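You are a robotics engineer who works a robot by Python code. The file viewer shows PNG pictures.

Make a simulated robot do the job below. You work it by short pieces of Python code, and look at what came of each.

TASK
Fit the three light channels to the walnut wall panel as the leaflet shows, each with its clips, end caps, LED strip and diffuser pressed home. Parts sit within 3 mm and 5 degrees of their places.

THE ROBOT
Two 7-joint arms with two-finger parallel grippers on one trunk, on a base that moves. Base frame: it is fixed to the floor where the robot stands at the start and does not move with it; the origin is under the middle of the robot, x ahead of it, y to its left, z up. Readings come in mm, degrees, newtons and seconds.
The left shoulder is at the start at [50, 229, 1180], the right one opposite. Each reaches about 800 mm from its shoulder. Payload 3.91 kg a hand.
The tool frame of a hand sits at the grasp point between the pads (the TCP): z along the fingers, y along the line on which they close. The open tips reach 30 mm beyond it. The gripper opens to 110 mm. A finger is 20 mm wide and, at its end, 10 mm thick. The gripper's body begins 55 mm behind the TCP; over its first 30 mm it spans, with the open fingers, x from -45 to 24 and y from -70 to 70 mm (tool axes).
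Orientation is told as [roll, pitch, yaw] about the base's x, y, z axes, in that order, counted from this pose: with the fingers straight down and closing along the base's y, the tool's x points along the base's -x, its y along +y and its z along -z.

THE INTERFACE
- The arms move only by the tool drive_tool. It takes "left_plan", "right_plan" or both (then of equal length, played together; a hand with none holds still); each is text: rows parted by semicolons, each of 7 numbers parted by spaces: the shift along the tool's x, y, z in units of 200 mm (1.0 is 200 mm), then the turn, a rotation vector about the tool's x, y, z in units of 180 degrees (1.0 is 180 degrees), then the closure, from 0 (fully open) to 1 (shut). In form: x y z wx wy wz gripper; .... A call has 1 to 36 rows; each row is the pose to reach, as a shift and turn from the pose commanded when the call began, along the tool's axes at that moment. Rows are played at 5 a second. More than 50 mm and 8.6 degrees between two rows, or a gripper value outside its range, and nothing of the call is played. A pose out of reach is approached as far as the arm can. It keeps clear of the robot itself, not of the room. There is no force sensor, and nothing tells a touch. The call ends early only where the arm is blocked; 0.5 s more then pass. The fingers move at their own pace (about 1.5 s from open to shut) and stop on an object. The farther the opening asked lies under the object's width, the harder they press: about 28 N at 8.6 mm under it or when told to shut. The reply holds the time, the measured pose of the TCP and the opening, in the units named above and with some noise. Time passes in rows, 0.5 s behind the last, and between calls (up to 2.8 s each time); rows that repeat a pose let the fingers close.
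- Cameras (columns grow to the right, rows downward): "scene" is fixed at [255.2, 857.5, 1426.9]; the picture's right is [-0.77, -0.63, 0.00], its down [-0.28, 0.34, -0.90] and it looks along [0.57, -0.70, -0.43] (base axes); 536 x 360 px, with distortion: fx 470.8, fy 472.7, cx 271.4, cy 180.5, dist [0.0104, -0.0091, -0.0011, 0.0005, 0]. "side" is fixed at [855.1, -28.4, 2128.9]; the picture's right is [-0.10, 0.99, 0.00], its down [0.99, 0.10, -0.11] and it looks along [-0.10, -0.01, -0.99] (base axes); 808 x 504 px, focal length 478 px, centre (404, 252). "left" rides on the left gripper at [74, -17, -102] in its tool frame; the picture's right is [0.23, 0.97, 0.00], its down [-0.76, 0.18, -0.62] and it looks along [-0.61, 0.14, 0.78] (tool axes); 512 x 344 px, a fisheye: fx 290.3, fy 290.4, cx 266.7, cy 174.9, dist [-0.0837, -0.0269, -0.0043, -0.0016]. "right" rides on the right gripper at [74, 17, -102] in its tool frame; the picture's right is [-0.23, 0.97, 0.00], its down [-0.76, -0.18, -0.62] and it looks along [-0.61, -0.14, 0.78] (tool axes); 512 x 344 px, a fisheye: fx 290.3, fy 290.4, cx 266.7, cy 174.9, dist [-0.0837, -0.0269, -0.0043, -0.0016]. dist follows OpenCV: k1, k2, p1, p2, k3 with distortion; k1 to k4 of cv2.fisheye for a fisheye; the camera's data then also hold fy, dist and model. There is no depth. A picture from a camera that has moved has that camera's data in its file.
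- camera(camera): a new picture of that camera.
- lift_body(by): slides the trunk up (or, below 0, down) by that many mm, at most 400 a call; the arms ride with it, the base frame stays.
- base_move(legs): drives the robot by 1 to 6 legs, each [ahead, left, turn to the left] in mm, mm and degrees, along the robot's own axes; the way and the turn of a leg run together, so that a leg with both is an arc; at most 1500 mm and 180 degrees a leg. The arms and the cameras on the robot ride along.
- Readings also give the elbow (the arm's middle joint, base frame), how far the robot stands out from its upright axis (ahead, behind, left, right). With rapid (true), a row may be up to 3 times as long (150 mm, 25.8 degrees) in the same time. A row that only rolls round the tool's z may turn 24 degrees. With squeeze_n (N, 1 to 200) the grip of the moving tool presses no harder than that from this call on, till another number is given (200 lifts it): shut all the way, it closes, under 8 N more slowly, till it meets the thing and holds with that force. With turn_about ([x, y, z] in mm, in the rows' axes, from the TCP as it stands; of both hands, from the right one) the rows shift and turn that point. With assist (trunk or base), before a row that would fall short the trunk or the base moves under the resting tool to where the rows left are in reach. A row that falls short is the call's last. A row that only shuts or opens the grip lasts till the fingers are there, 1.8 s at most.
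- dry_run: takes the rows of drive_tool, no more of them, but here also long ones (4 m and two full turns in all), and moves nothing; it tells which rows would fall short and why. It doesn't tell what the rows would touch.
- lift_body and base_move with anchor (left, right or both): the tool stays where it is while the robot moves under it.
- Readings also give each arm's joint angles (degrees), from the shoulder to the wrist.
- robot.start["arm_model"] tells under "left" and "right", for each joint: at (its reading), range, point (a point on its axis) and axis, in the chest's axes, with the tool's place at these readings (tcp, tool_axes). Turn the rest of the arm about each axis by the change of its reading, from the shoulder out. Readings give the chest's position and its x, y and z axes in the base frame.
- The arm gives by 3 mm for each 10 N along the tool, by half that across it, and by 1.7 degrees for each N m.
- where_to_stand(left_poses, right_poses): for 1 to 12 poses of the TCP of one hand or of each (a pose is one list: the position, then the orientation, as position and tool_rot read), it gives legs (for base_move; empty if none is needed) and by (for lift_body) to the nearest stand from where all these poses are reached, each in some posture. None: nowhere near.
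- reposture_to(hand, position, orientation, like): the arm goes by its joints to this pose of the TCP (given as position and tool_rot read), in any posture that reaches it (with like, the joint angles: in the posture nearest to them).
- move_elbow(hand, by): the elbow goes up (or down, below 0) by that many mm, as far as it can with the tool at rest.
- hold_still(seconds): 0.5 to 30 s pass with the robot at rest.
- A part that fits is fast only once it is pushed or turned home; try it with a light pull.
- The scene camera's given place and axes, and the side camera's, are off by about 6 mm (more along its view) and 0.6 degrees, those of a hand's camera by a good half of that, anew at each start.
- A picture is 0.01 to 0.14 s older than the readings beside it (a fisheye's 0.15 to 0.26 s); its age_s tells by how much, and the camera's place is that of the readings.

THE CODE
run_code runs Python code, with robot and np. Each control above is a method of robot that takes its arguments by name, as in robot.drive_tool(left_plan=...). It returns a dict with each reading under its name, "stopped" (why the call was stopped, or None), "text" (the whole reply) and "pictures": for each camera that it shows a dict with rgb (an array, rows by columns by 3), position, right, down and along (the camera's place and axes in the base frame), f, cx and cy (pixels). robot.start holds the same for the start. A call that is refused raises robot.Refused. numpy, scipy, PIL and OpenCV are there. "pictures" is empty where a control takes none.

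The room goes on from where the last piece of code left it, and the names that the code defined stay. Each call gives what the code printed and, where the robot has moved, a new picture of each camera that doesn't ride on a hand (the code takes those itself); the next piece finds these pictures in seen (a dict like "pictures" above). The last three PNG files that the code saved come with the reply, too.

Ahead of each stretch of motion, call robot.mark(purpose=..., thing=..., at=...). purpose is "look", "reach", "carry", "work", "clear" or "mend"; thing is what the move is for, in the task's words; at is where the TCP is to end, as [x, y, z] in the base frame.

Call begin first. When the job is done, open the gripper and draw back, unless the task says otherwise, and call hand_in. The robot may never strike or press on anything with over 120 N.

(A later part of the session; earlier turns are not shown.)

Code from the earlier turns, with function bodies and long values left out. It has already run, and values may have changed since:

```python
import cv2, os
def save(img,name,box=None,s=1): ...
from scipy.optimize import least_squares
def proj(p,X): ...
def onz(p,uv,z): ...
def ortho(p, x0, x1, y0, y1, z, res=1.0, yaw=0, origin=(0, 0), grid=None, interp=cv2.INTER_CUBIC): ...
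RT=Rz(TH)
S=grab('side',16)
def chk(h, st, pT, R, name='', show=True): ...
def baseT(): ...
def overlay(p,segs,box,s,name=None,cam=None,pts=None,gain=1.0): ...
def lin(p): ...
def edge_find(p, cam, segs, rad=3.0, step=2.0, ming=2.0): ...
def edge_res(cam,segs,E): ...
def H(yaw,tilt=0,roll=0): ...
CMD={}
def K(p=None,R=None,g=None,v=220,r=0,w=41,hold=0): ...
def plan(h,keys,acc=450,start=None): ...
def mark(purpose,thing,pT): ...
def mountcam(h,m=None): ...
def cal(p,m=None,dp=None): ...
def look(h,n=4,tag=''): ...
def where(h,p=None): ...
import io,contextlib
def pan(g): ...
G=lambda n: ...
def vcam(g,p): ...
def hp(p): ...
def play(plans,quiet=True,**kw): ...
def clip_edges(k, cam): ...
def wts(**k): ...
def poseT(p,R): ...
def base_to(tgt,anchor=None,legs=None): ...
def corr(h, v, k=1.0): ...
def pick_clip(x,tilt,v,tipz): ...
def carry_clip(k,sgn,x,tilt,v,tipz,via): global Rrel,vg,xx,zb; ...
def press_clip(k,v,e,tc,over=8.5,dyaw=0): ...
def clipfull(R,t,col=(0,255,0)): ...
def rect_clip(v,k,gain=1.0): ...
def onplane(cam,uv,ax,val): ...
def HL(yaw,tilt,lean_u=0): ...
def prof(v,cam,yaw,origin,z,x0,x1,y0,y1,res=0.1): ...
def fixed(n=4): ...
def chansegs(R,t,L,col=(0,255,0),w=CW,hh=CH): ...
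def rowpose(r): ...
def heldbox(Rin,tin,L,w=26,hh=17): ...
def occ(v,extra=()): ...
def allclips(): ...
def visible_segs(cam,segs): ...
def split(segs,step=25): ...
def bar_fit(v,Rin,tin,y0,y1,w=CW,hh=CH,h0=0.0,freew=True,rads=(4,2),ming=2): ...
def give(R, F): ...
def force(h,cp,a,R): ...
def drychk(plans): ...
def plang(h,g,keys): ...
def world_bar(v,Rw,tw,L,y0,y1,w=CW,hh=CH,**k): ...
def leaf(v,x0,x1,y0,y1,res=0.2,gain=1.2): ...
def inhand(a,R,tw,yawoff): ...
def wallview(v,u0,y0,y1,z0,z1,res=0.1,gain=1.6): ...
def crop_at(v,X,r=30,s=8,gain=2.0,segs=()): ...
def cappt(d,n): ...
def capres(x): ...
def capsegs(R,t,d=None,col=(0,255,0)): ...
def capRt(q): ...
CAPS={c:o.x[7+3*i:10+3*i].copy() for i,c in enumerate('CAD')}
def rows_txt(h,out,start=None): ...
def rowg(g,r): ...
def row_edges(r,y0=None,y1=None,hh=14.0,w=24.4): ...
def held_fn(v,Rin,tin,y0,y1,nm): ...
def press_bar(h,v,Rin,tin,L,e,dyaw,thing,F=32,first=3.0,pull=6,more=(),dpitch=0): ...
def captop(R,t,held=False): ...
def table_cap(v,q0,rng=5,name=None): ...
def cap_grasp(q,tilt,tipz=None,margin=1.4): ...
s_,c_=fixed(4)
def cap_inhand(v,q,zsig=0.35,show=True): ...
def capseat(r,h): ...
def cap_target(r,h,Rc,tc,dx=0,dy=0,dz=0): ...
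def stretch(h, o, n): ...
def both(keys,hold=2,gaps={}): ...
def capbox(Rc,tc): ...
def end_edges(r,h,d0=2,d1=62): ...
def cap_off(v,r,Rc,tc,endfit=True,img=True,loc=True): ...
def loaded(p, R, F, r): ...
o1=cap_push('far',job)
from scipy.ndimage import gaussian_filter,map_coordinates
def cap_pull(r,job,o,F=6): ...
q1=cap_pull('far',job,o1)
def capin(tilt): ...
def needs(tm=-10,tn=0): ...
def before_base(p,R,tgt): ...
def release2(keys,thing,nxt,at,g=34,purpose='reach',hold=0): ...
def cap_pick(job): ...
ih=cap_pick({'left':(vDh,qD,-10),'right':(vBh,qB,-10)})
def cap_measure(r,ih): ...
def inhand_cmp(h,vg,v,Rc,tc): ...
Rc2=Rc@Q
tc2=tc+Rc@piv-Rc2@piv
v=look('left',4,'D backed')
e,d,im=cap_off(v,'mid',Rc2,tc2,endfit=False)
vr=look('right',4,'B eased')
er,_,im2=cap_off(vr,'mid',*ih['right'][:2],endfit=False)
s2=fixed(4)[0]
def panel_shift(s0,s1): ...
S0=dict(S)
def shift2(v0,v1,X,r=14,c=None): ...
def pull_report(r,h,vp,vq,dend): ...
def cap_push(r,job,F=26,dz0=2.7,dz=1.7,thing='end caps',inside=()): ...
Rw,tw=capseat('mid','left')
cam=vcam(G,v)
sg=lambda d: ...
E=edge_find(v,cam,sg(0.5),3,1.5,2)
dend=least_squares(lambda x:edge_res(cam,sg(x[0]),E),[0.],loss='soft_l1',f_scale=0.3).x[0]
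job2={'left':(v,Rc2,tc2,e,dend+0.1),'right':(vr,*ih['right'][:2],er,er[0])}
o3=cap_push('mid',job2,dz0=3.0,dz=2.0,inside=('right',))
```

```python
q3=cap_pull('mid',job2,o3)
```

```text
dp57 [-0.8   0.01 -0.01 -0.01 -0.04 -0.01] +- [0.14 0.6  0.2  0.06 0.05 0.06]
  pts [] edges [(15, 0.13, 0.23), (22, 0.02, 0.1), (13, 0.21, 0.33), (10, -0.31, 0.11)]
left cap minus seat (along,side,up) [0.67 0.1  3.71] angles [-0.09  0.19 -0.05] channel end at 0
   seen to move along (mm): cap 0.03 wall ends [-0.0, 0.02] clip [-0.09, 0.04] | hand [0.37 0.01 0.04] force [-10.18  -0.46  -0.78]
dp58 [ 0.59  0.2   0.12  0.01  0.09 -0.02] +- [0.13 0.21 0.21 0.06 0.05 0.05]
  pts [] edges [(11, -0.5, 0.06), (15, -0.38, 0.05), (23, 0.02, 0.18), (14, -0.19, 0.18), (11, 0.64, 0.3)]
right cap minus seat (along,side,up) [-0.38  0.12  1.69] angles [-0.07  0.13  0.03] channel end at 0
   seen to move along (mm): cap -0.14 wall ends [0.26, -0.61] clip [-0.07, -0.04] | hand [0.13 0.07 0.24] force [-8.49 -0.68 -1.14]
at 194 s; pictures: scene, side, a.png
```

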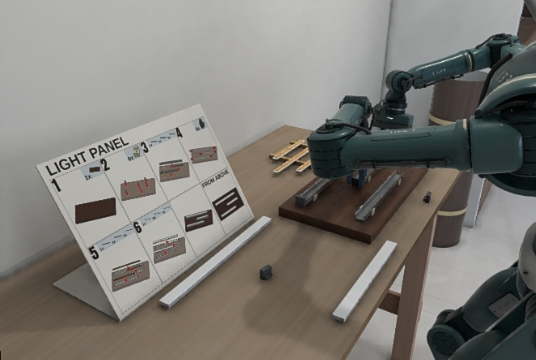

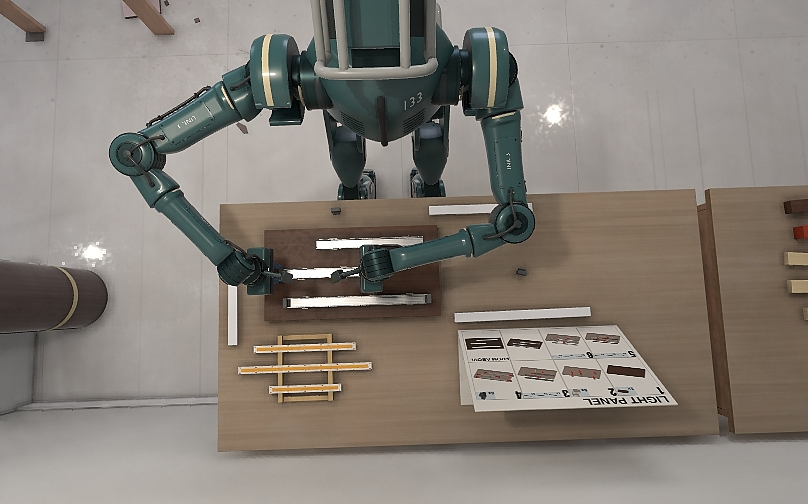

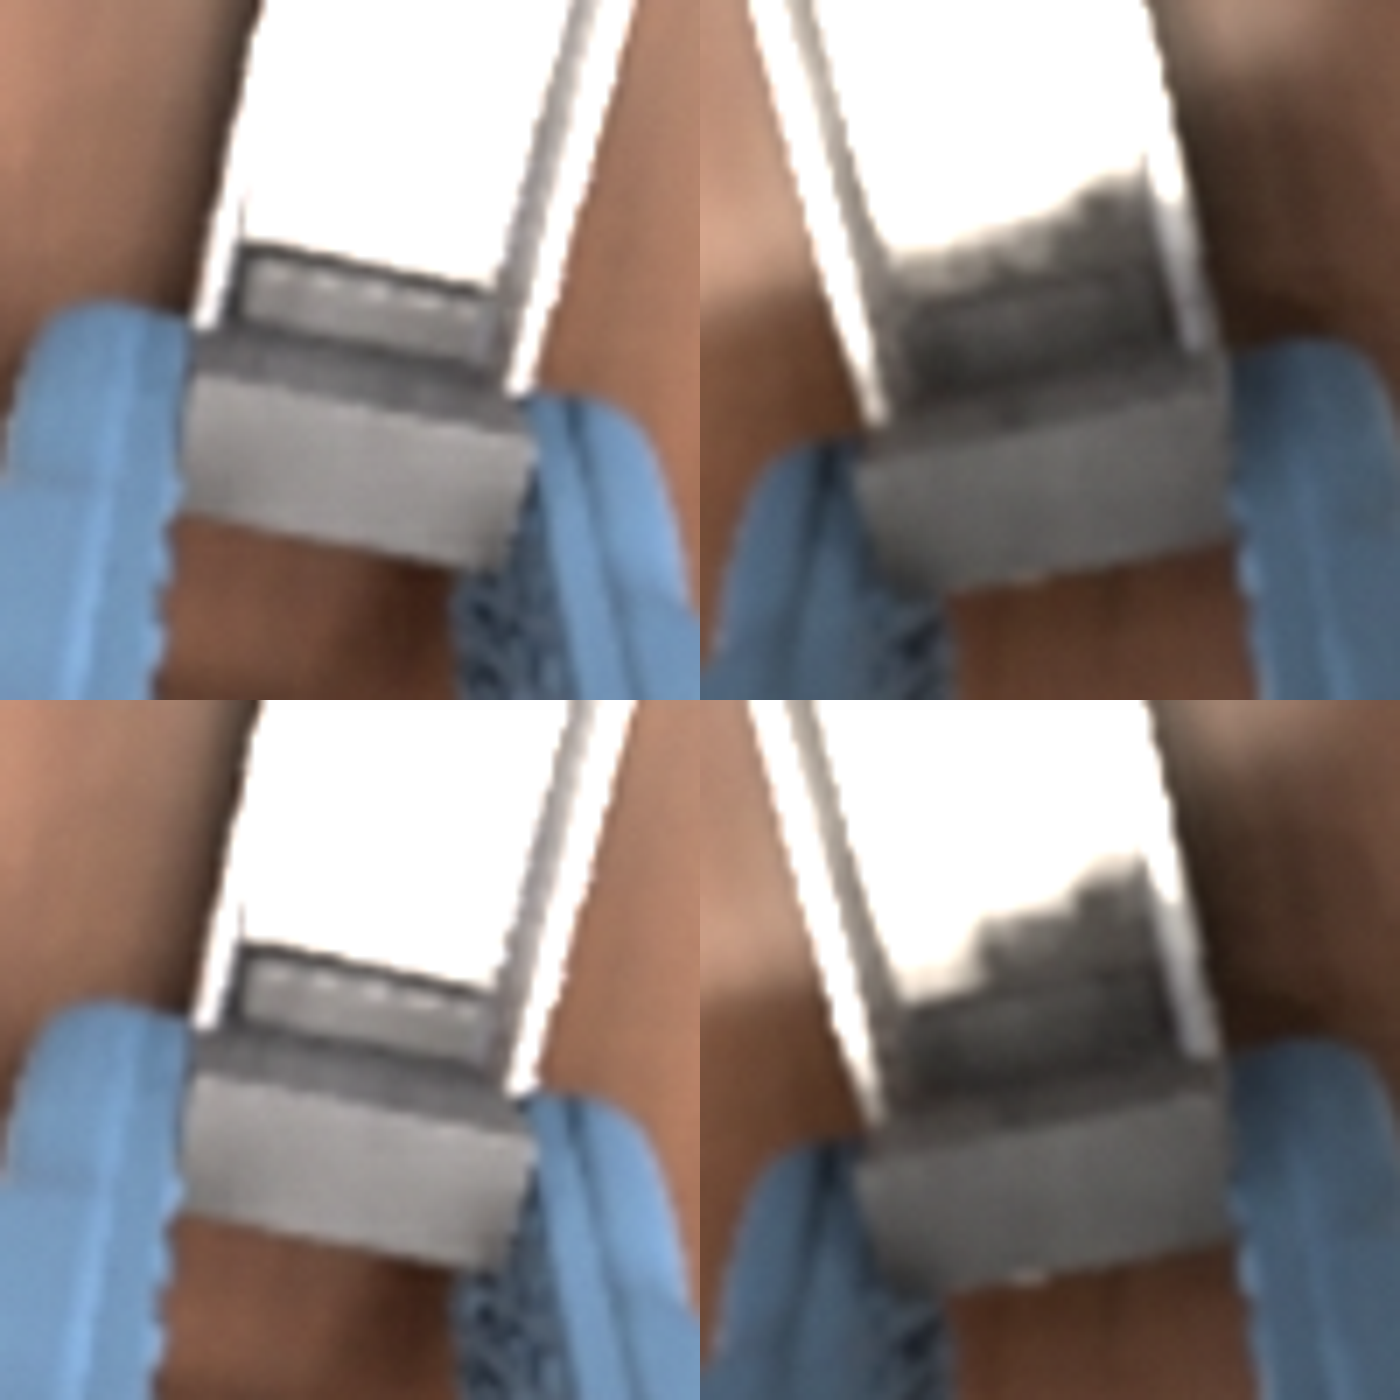

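```python
qC0=CAPS['C']+[1.5,0,0]; qE0=np.array([772,171,165.])
gC,RC=cap_grasp(qC0,12); gE,RE=cap_grasp(qE0,0); hC=gC-42*RC[:,2]; hE=gE-46*RE[:,2]
st=(*baseT(),1184); chk('right',st,hC,RT@RC,'hC'); chk('left',st,hE,RT@RE,'hE')
c0=CMD['right'][0]; l0=CMD['left'][0]
kr=[K(c0+[0,-6,42],None,g=42,r=18,v=150),K([650,-365,950],H(-152,6),g=44,r=30,v=160),K(hC,RC,g=44,v=120)]
kl=[K(l0+[0,8,45],None,g=42,r=20,v=160),K(hE+[0,-50,18],H(2,0),g=44,r=30,v=220),K(hE,RE,g=44,v=150)]
pl=both({'right':kr,'left':kl},gaps={'right':34,'left':34}); 
for p,R,g in pl['right'][::2]: chk('right',st,p,RT@R,str(p.round(0)))
drychk(pl)
```

```text
hC d=280 psi 65 130 14 q@ 90 [ 81.  46. -97. 133. -92.  86.  81.] elbowT [ 604. -608. 1145.]
hE d=422 psi -140 140 21 q@ 90 [  77.   64.  -85.  100.  -97.   84. -159.] elbowT [ 531.  329. 1150.]
[ 756. -471.  924.] d=398 psi 50 145 20 q@ 90 [ 73.  67. -83. 106. -91.  78. -51.] elbowT [ 513. -676. 1146.]
[ 746. -465.  953.] d=382 psi 55 145 20 q@ 90 [ 80.  68. -86. 110. -89.  81. -42.] elbowT [ 510. -679. 1162.]
[ 723. -442.  954.] d=353 psi 60 140 18 q@ 90 [ 81.  67. -87. 117. -92.  83. -21.] elbowT [ 516. -676. 1163.]
[ 701. -418.  953.] d=330 psi 65 135 17 q@ 90 [ 82.  64. -89. 122. -94.  85.   0.] elbowT [ 529. -670. 1162.]
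[ 679. -395.  952.] d=312 psi 65 135 17 q@ 90 [ 82.  61. -90. 126. -95.  88.  21.] elbowT [ 546. -659. 1161.]
[ 655. -371.  949.] d=298 psi 70 130 15 q@ 90 [ 83.  56. -92. 129. -94.  90.  42.] elbowT [ 566. -645. 1160.]
[ 627. -345.  940.] d=288 psi 70 130 13 q@ 90 [ 82.  51. -94. 131. -93.  90.  61.] elbowT [ 586. -628. 1154.]
[ 601. -321.  928.] d=282 psi 65 130 14 q@ 90 [ 81.  47. -96. 133. -92.  87.  77.] elbowT [ 601. -612. 1147.]
[ 595. -315.  925.] d=280 psi 65 130 14 q@ 90 [ 81.  46. -97. 133. -92.  86.  81.] elbowT [ 604. -608. 1145.]
at 194 s; pictures: scene, side
```

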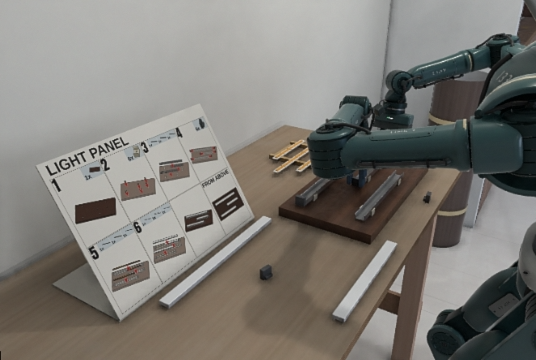

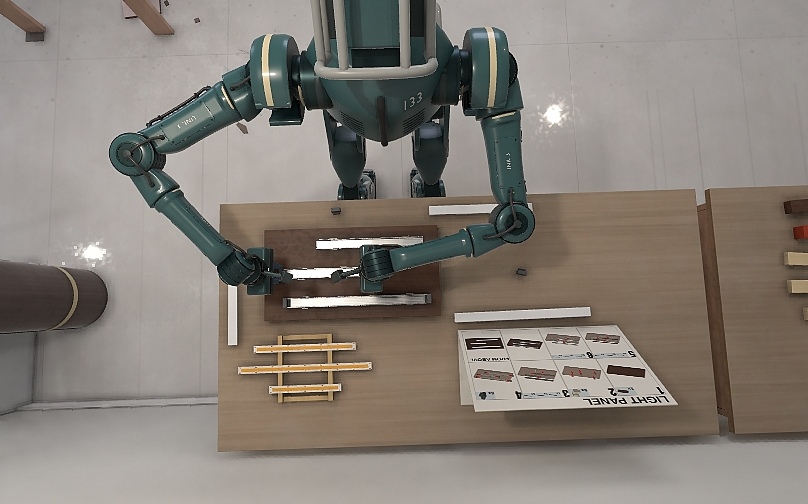

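```python
release2({'right':kr,'left':kl},'end caps','end caps',hC,hold=2)
vCh=look('right',4,'C hover'); vEh=look('left',4,'E hover'); where('right',vCh); where('left',vEh)
qC,i1=table_cap(vCh,qC0,rng=6); qE,i2=table_cap(vEh,qE0,rng=7.5); save(np.hstack([i2,i1]),'a.png')
im=np.hstack([overlay(v,capsegs(*capRt(q)),(0,0,512,344),1.7,cam=cal(v)) for v,q in ((vEh,qE),(vCh,qC))]); save(im,'b.png')
```

```text
{'right': 18, 'left': 18}
right at [ 594.64 -315.09  926.1 ] [-173.8    11.92    0.2 ] | minus cmd [-0.47  0.29  0.75] [-0.19 -0.1   0.05] gap 43.7 q [  92.   44. -108.  133.  -88.   79.   81.] elbow [ 611. -602. 1182.] chest z 1180.5 t 198.1
left at [783.83 170.36 927.98] [-15.15   0.02   0.1 ] | minus cmd [ 0.82  2.31 -0.86] [ 0.09 -0.04 -0.15] gap 43.0 q [  81.   65.  -90.  100.  -95.   83. -159.] elbow [ 531.  328. 1157.] chest z 1180.5 t 198.1
cap [ 591.88 -314.13    5.6 ] coarse [ 590.8  -314.02    2.18] [-0.08, 0.09, 0.24, -0.26]
cap [771.83 176.23 166.65] coarse [772. 176. 167.] [-0.46, 0.67, 0.85, -0.41]
at 198 s; pictures: scene, side, a.png, b.png
```

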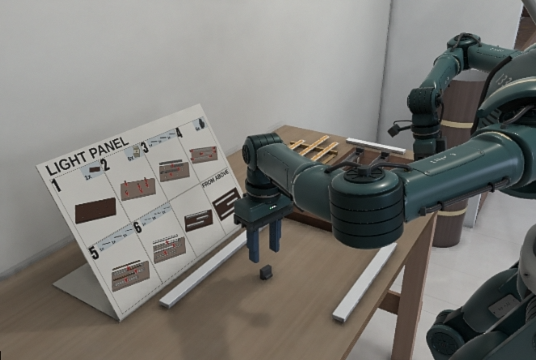

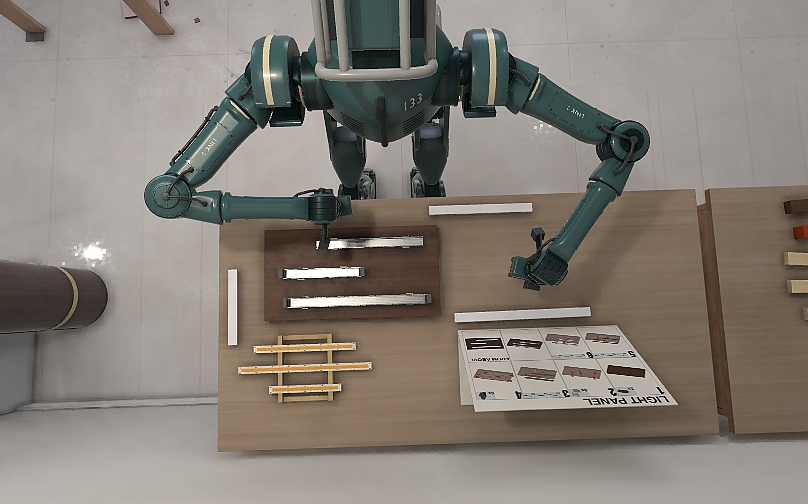

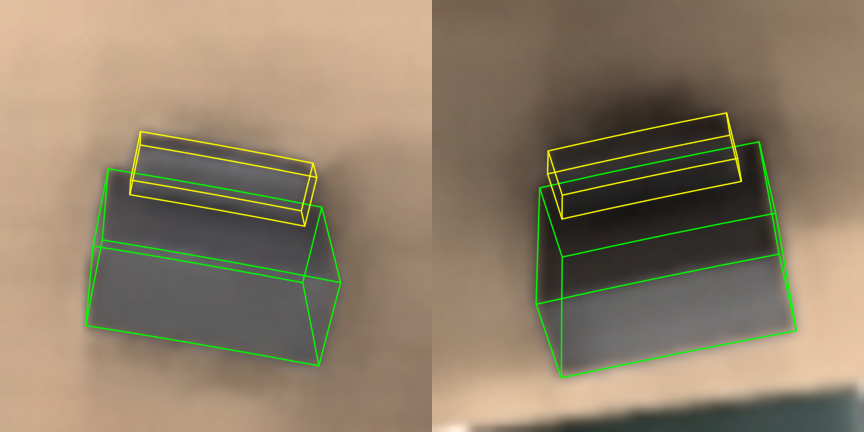

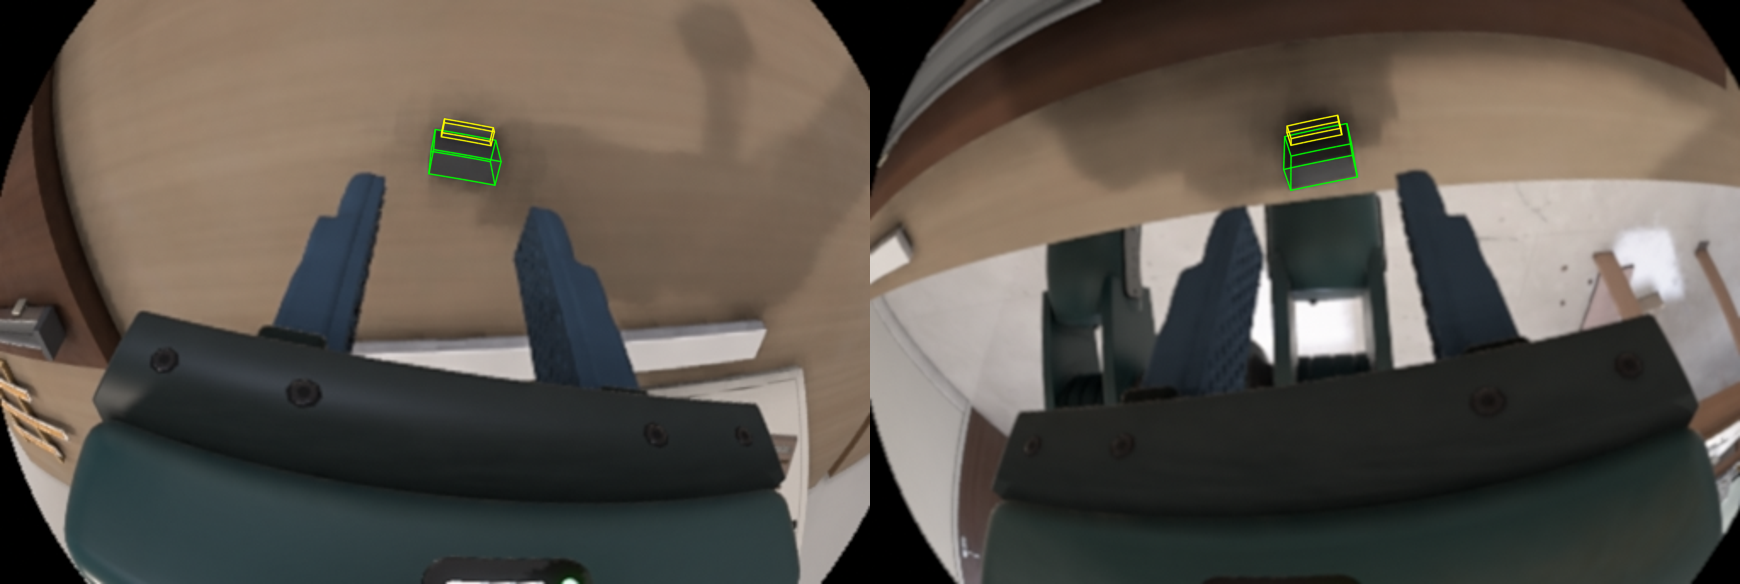

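```python
ih=cap_pick({'left':(vEh,qE,0),'right':(vCh,qC,12)})
```

```text
left at [782.51 171.71 884.83] [-13.22  -0.02   0.11] | minus cmd [0.41 0.42 1.13] [ 0.2  -0.05 -0.02] gap 22.8 q [  76.   63.  -92.   98.  -98.   77. -157.] elbow [ 535.  327. 1144.] chest z 1182.8 t 200.5
   minus plan [-0.41 -1.89  1.99]
left cap in hand: dx,dz,dp [ 0.2  -0.06 -0.05] res [0.13, -0.15] t (cap axes, from TCP) [ 11.6    0.   -34.46]
right at [ 583.8  -315.65  884.82] [-174.58   12.12   -0.1 ] | minus cmd [-1.18 -0.5   1.31] [-0.1   0.03 -0.15] gap 22.9 q [  86.   43. -112.  132.  -96.   75.   83.] elbow [ 616. -596. 1162.] chest z 1182.8 t 200.5
   minus plan [-0.71 -0.8   0.56]
right cap in hand: dx,dz,dp [-0.13 -0.02 -0.03] res [0.07, -0.07] t (cap axes, from TCP) [  8.04  -0.   -34.41]
at 201 s; pictures: scene, side, a.png
```

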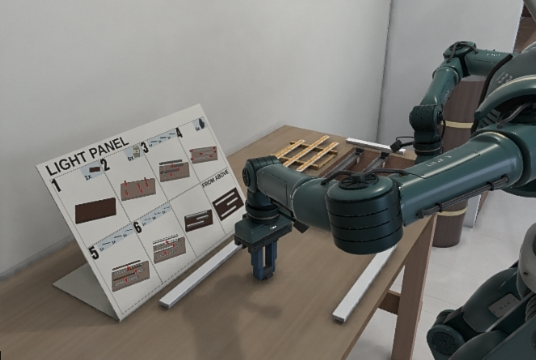

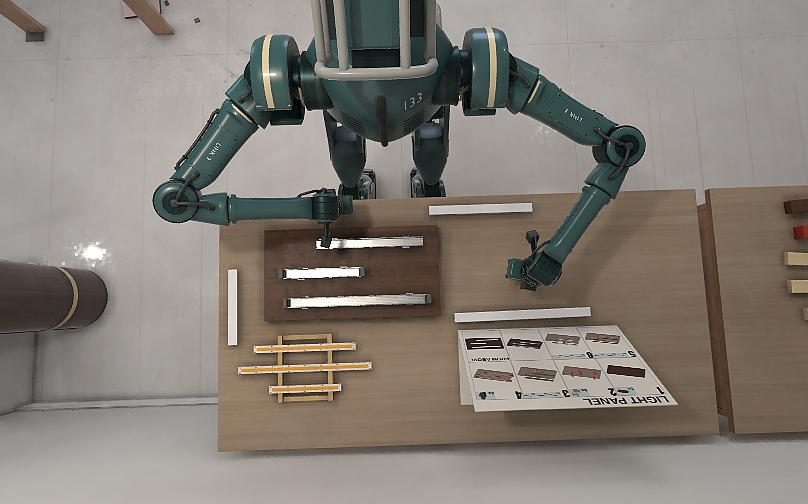

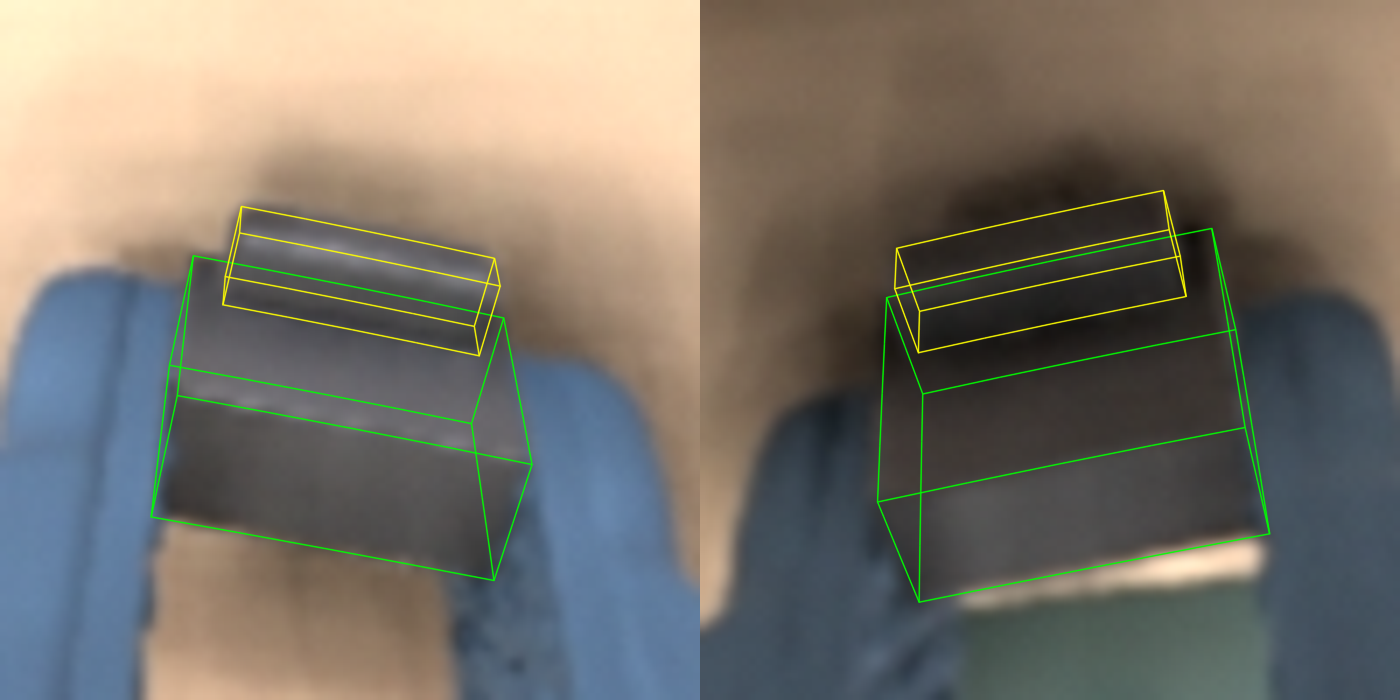

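```python
pR,RR=cap_target('near','right',*ih['right'][:2],dx=-12,dz=2.2); pL,RL=cap_target('near','left',*ih['left'][:2],dx=-12,dz=2.2)
c0=CMD['right'][0]; l0=CMD['left'][0]
kr=[K(c0+[4,-3,56],H(-166,12),r=25,v=160),K(pR+[-14,-12,26],H(-100,12),r=18,v=160),K(pR,RR,v=90)]
kl=[K(l0+[-2,-4,56],H(-5,0),r=30,v=220),K(pL+[4,30,26],H(80,0),r=24,v=220),K(pL,RL,v=110)]
pl=both({'right':kr,'left':kl}); print({h:len(o) for h,o in pl.items()}); drychk(pl)
mark('carry','end caps',pR); play(pl)
job=cap_measure('near',ih)
ims=[inhand_cmp(h,ih[h][2],job[h][0],*ih[h][:2]) for h in ('left','right')]
for im in ims:
    for y in range(0,im.shape[0],80): cv2.line(im,(300,y),(340,y),(0,255,0),1)
save(np.hstack(ims),'b.png')
for h in ('left','right'):
    cam=mountcam(h); Rc,tc=ih[h][:2]
    for v in (ih[h][2],job[h][0]):
        sg=captop(Rc,tc,held=True); E=edge_find(v,cam,sg,3.5,1.5,1.0); r=edge_res(cam,sg,E)
        print(h,[(round(float(np.median([a_ for a_,e in zip(r,E) if e[0]==i] or [np.nan])),2),sum(e[0]==i for e in E)) for i in range(2)],v['gap'])
```

```text
{'right': 17, 'left': 17}
left at [684.68 -60.88 915.83] [89.28  0.02 -0.13] | minus cmd [-0.57  1.16  0.11] [-0.01 -0.25 -0.13] gap 22.8 q [  75.   38.  -90.  121. -104.   89.   -7.] elbow [ 630.  232. 1121.] chest z 1181.7 t 204.0
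dp59 [-0.82  1.44  0.4   0.01 -0.03  0.01] +- [0.13 0.28 0.31 0.06 0.06 0.06]
  pts [] edges [(12, 0.08, 0.11), (22, 0.14, 0.11), (21, 0.08, 0.22), (14, -0.18, 0.23)]
left cap minus seat (along,side,up) [-14.59  -1.27   2.71] angles [ 0.28 -0.   -0.12] channel end at -1.18
right at [ 681.59 -385.69  915.36] [-90.61  12.12  -0.25] | minus cmd [-0.31 -0.03 -0.31] [ 0.04  0.14 -0.05] gap 22.9 q [  96.   48. -114.  124. -100.   84.  -12.] elbow [ 600. -616. 1199.] chest z 1181.7 t 204.0
dp60 [-0.38 -0.    0.24 -0.04 -0.   -0.03] +- [0.12 0.6  0.22 0.06 0.05 0.06]
  pts [] edges [(7, 0.33, 0.25), (18, 0.45, 0.14), (35, -0.17, 0.21), (15, -0.34, 0.32)]
right cap minus seat (along,side,up) [-12.04   0.76   2.13] angles [ 0.14  0.   -0.08] channel end at 0.03
left [(0.13, 27), (-0.18, 26)] 22.8
left [(-1.43, 27), (0.21, 25)] 22.8
right [(-0.02, 27), (0.12, 25)] 22.9
right [(-0.7, 23), (0.07, 26)] 22.9
at 204 s; pictures: scene, side, a.png, b.png
```

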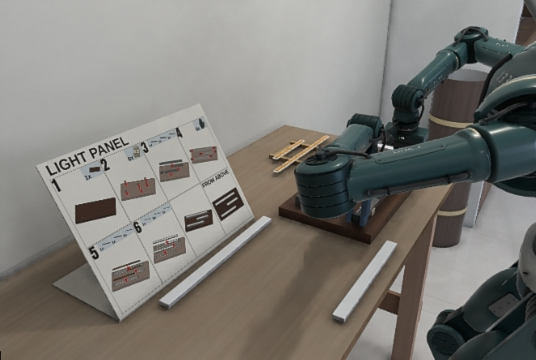

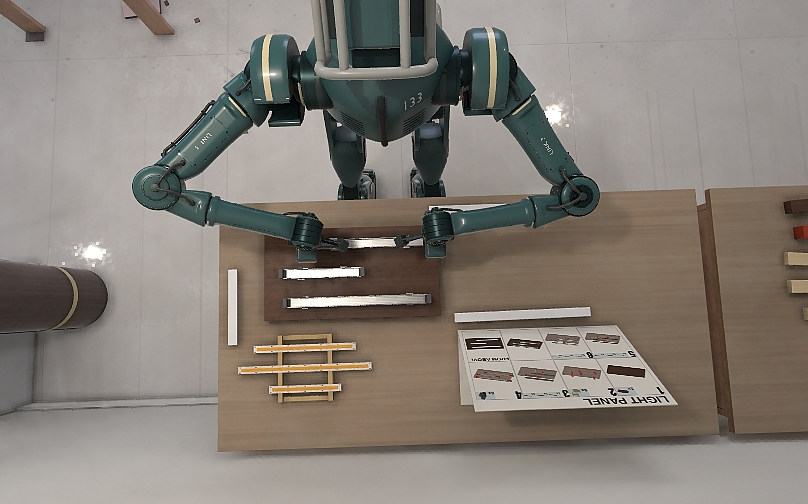

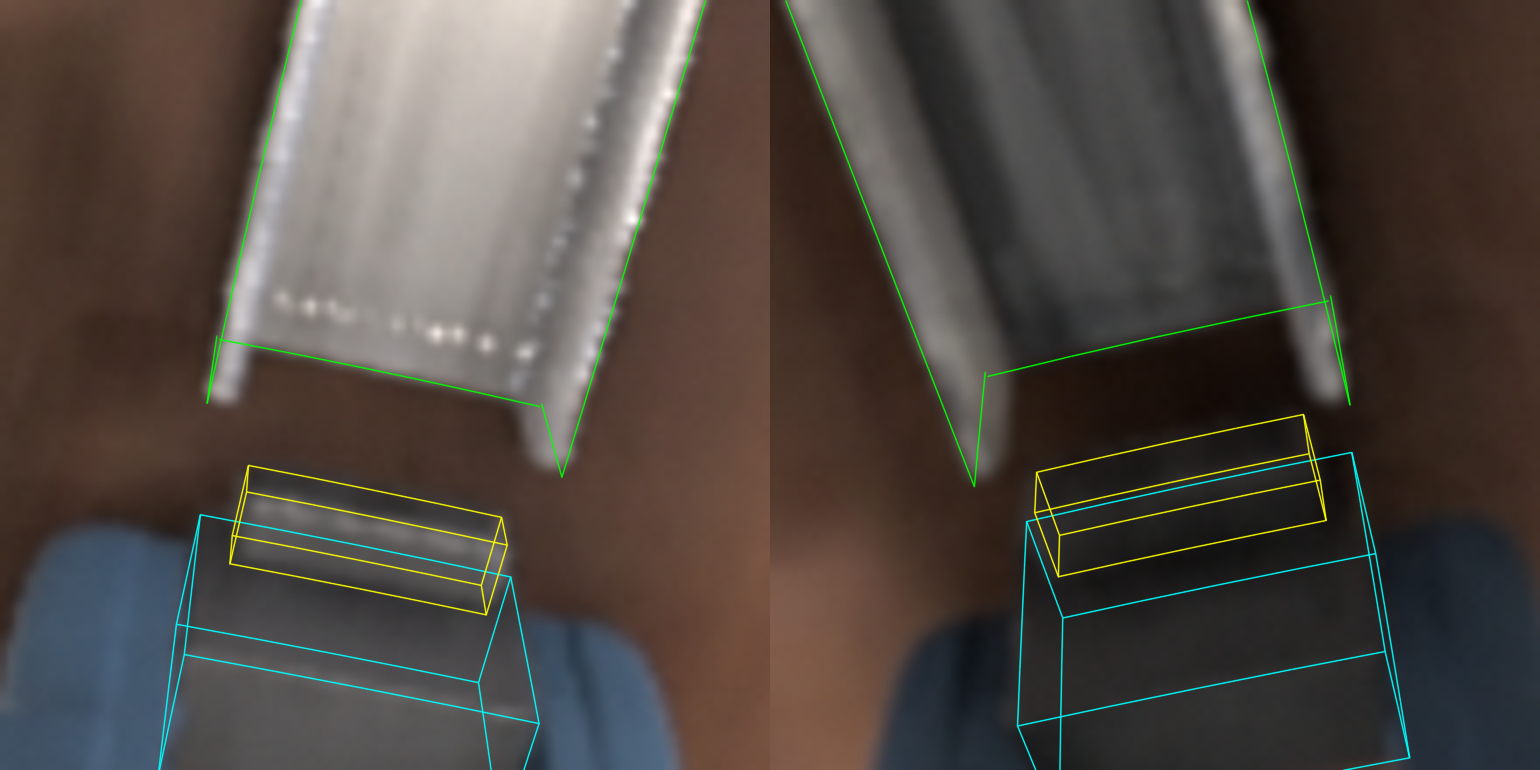

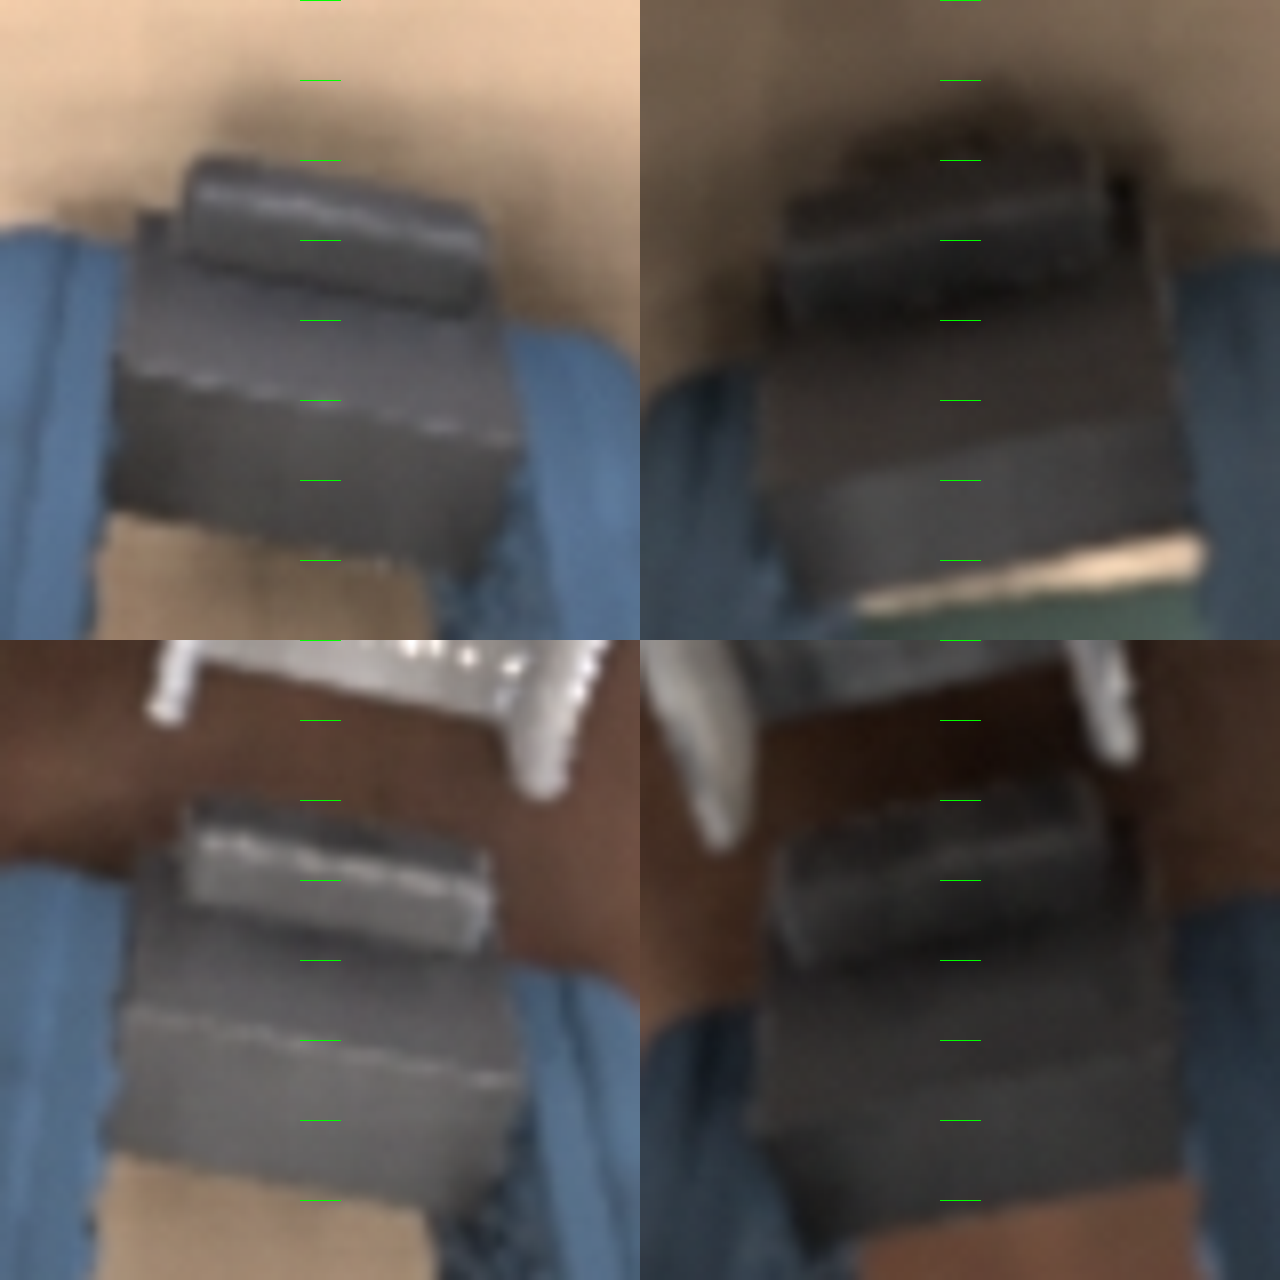

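```python
job['left']=job['left'][:4]+(-0.9,); job['right']=job['right'][:4]+(0.5,)
o4=cap_push('near',job,dz0=1.8,dz=1.1)
```

```text
dp61 [-0.61  1.84  0.45  0.02 -0.06  0.02] +- [0.15 0.28 0.28 0.06 0.05 0.05]
  pts [] edges [(4, 0.12, 0.69), (12, 0.09, 0.16), (25, 0.17, 0.14), (20, 0.18, 0.22), (10, -0.33, 0.39)]
left cap minus seat (along,side,up) [-1.44  0.15  0.76] angles [-0.35  0.24  0.22] channel end at 0
   along minus end -0.54 force [28.62 -2.11  0.91] gap 22.8
dp62 [-0.55  0.    0.28 -0.02  0.03 -0.01] +- [0.14 0.6  0.22 0.06 0.05 0.05]
  pts [] edges [(8, 0.03, 0.09), (18, 0.3, 0.05), (36, -0.17, 0.16), (9, -0.27, 0.39)]
right cap minus seat (along,side,up) [-1.7  -0.37  0.63] angles [ 0.03  0.18 -0.12] channel end at 0
   along minus end -2.2 force [39.31  2.5   0.06] gap 22.9
at 206 s; pictures: scene, side, a.png
```

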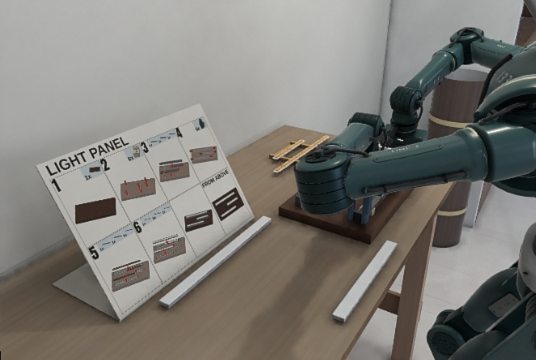

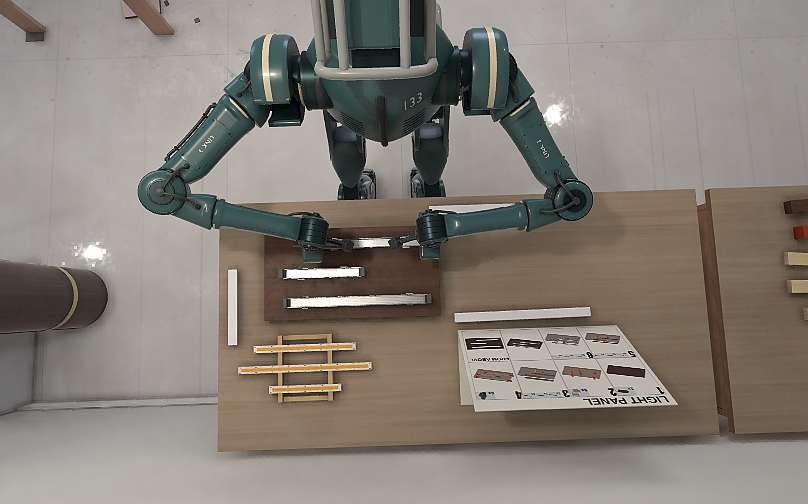

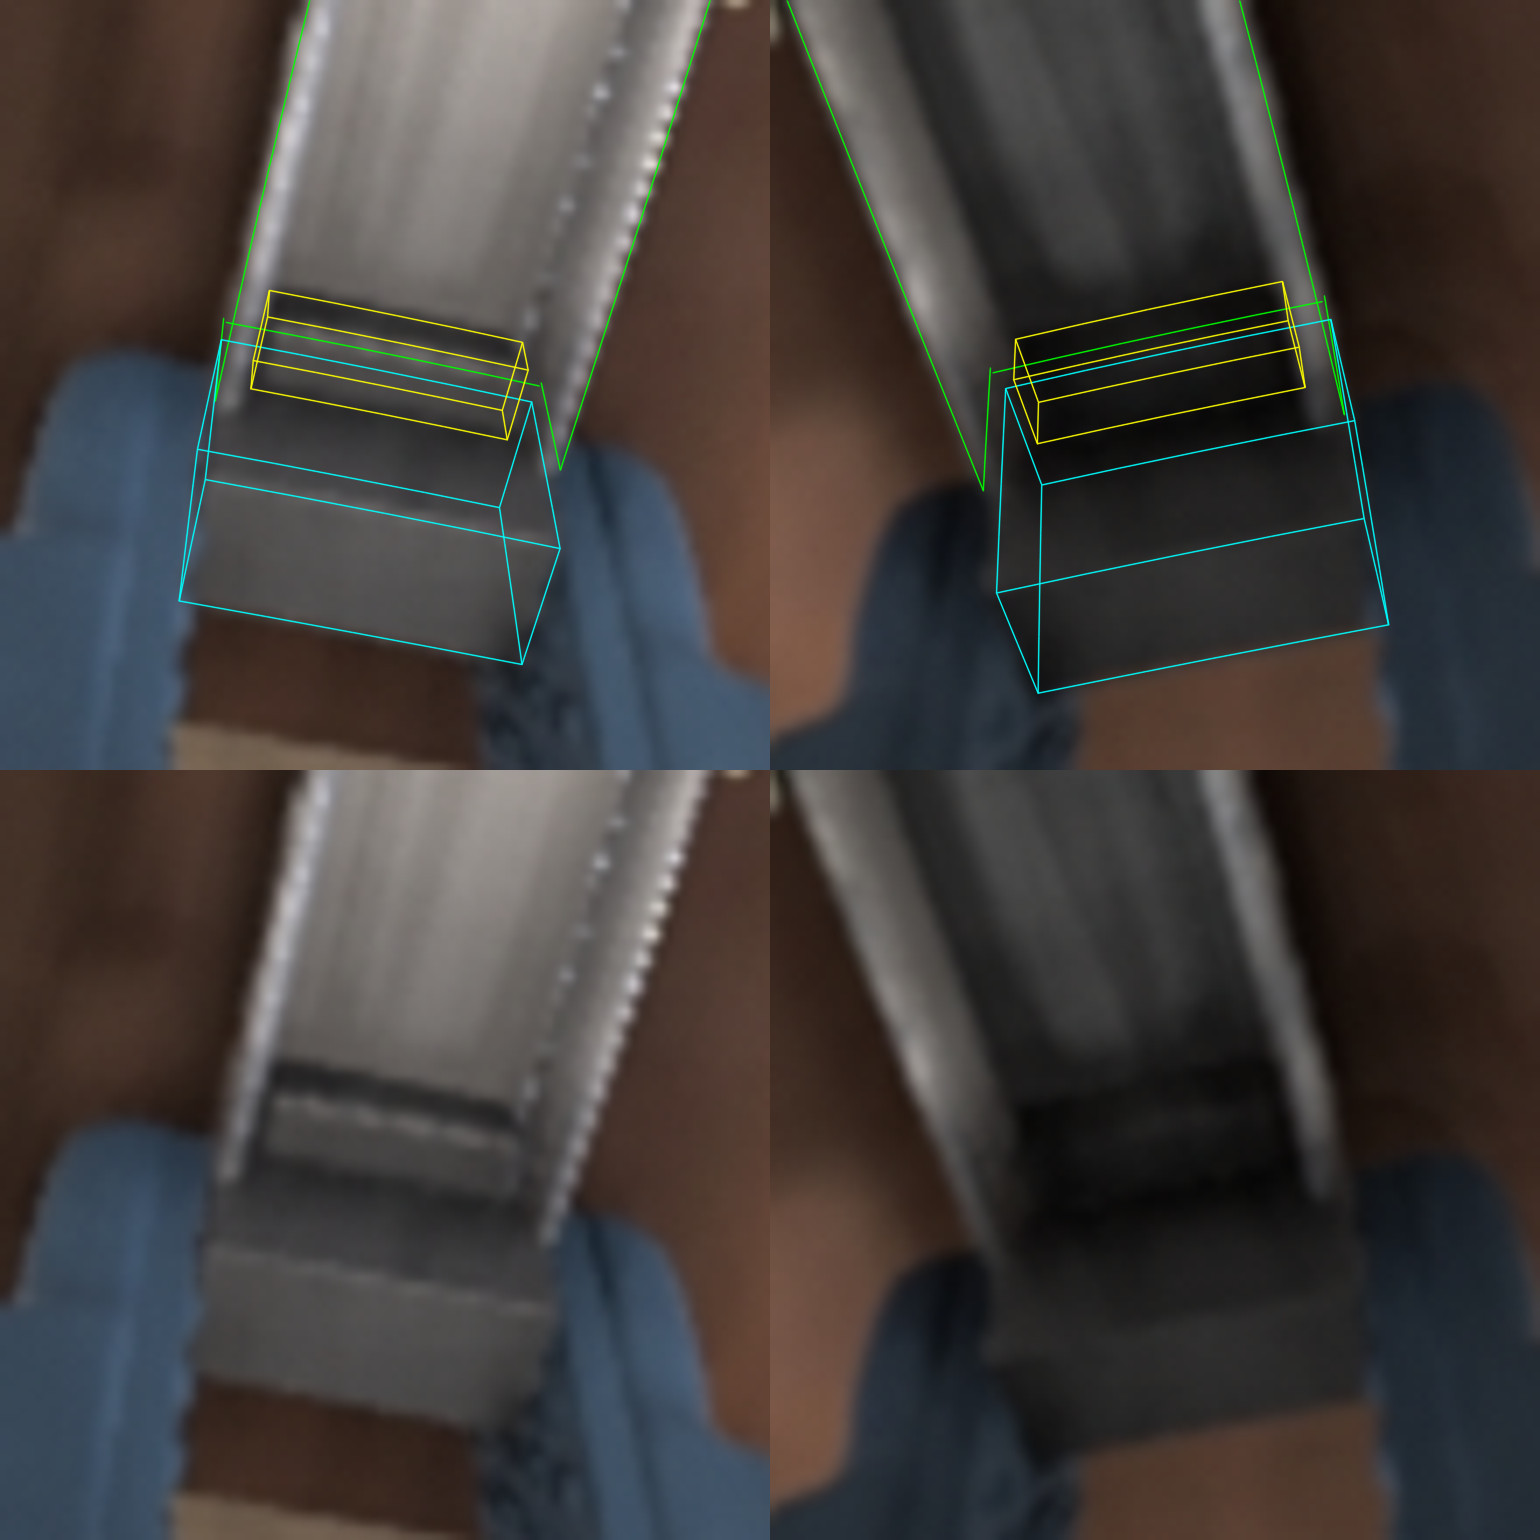

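```python
def world_shift(v0,v1,X,half=(14,14),res=0.35):
    # where the patch round X (flat, at X's height) appears in v1 minus where in v0, mm
    from scipy.ndimage import spline_filter
    uu,vv=np.meshgrid(np.arange(-half[0],half[0],res),np.arange(-half[1],half[1],res)); P=np.stack([uu.ravel(),vv.ravel(),0*uu.ravel()],1)+X
    cs=[vcam(G,v) if 'dpn' in v else cal(v) for v in (v0,v1)]; ims=[spline_filter(gaussian_filter(np.log(lin(v).astype(float).mean(2)+8),0.6)) for v in (v0,v1)]
    def smp(i,d): uv=proj(cs[i],P+[d[0],d[1],0]); A=map_coordinates(ims[i],[uv[:,1],uv[:,0]],order=3,mode='nearest',prefilter=False); return A-A.mean()
    A=smp(0,[0,0]); return least_squares(lambda d:np.r_[smp(1,d)-A,d*0.01],[0.05,0.05],loss='soft_l1',f_scale=0.05).x
for h in ('left','right'):
    Rw,tw=capseat('near',h); P=lambda *p:tw+Rw@np.array(p,float)
    print(h,[(Rw.T@np.r_[world_shift(job[h][0],o4[h][0],P(36,s*14.5,13),(3,6)),0]).round(2) for s in (1,-1)],[(Rw.T@np.r_[world_shift(job[h][0],o4[h][0],P(1,s*11.3,14),(2.5,3)),0]).round(2) for s in (1,-1)])
ims=[]
for v in (job['right'][0],o4['right'][0],job['left'][0],o4['left'][0]):
    tw=capseat('near',v['hand'])[1]; v0=tw[1]-(20 if v['hand']=='right' else 60)
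    ims.append(np.clip(ortho(dict(vcam(G,v),flt=v['flt']*1.8),tw[0]-22,tw[0]+22,v0,v0+80,893,0.11,grid=5),0,255))
save(np.vstack([np.hstack(ims[0::2]),np.hstack(ims[1::2])]),'a.png')
```

```text
left [array([0.21, 0.11, 0.  ]), array([ 0.25, -0.  ,  0.  ])] [array([0.65, 0.17, 0.  ]), array([ 4.76, -0.07,  0.  ])]
right [array([-1.23, -0.09,  0.  ]), array([-1.67, -0.18,  0.  ])] [array([0.7 , 0.38, 0.  ]), array([-1.03,  0.01,  0.  ])]
at 206 s; pictures: a.png
```

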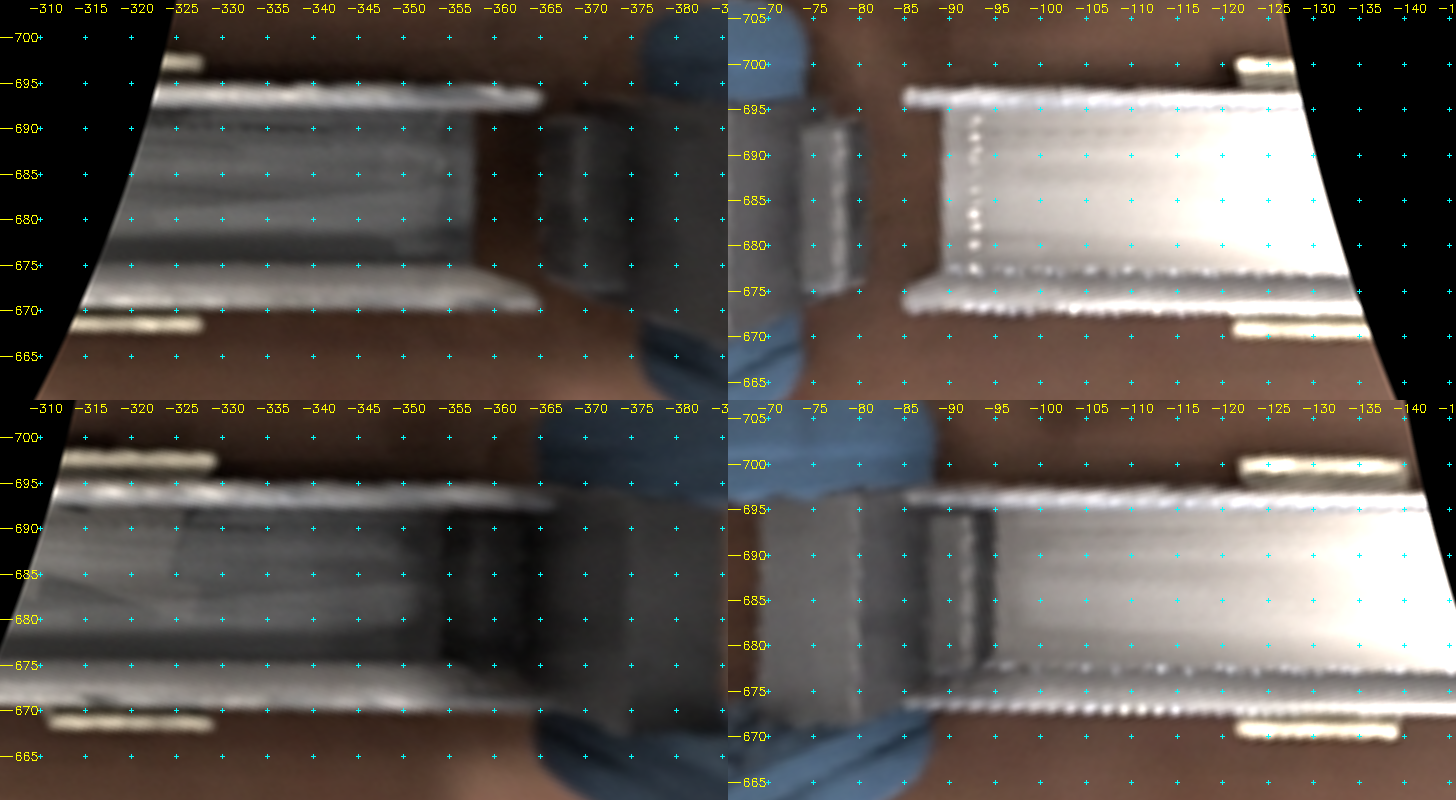

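```python
def cap_pull(r,job,o,F=6,adj={}):
    keys={}
    for h,(v,Rc,tc,e,dend) in job.items():
        vp,e2,cp,cR=o[h]; a,R=hp(vp); Rw,tw=capseat(r,h); _,Rn=cap_target(r,h,Rc,tc)
        p=a+R@tc-Rn@tc+adj.get(h,0)*Rw[:,0]; p3,R3=loaded(p,Rn,-F*Rw[:,0],Rn@(tc+Rc@[0,0,6])); keys[h]=[K(cp(p3),cR(R3),v=20)]
    pl=both(keys,hold=2); play(pl); ims=[]; out={}
    for h,(v,Rc,tc,e,dend) in job.items():
        vp,e2,cp,cR=o[h]; vq=look(h,4,'cap pulled'); Rw,tw=capseat(r,h); cam=vcam(G,vp); out[h]=vq; pull_report(r,h,vp,vq,dend)
        c=np.round(proj(cam,tw+[0,0,7])[0]).astype(int); box=(c[0]-50,c[1]-50,c[0]+50,c[1]+50); ims.append(np.vstack([overlay(x,[],box,7,gain=2.2) for x in (vp,vq)]))
    save(np.hstack(ims),'a.png'); return out
q4=cap_pull('near',job,o4,F=7,adj={'right':1.4,'left':-0.2})
```

```text
left seen to move along (mm): cap -0.01 wall ends [-0.01, -0.17] clip [0.22, 0.07]
right seen to move along (mm): cap 0.02 wall ends [0.02, 0.81] clip [0.01, 0.19]
at 207 s; pictures: scene, side, a.png
```

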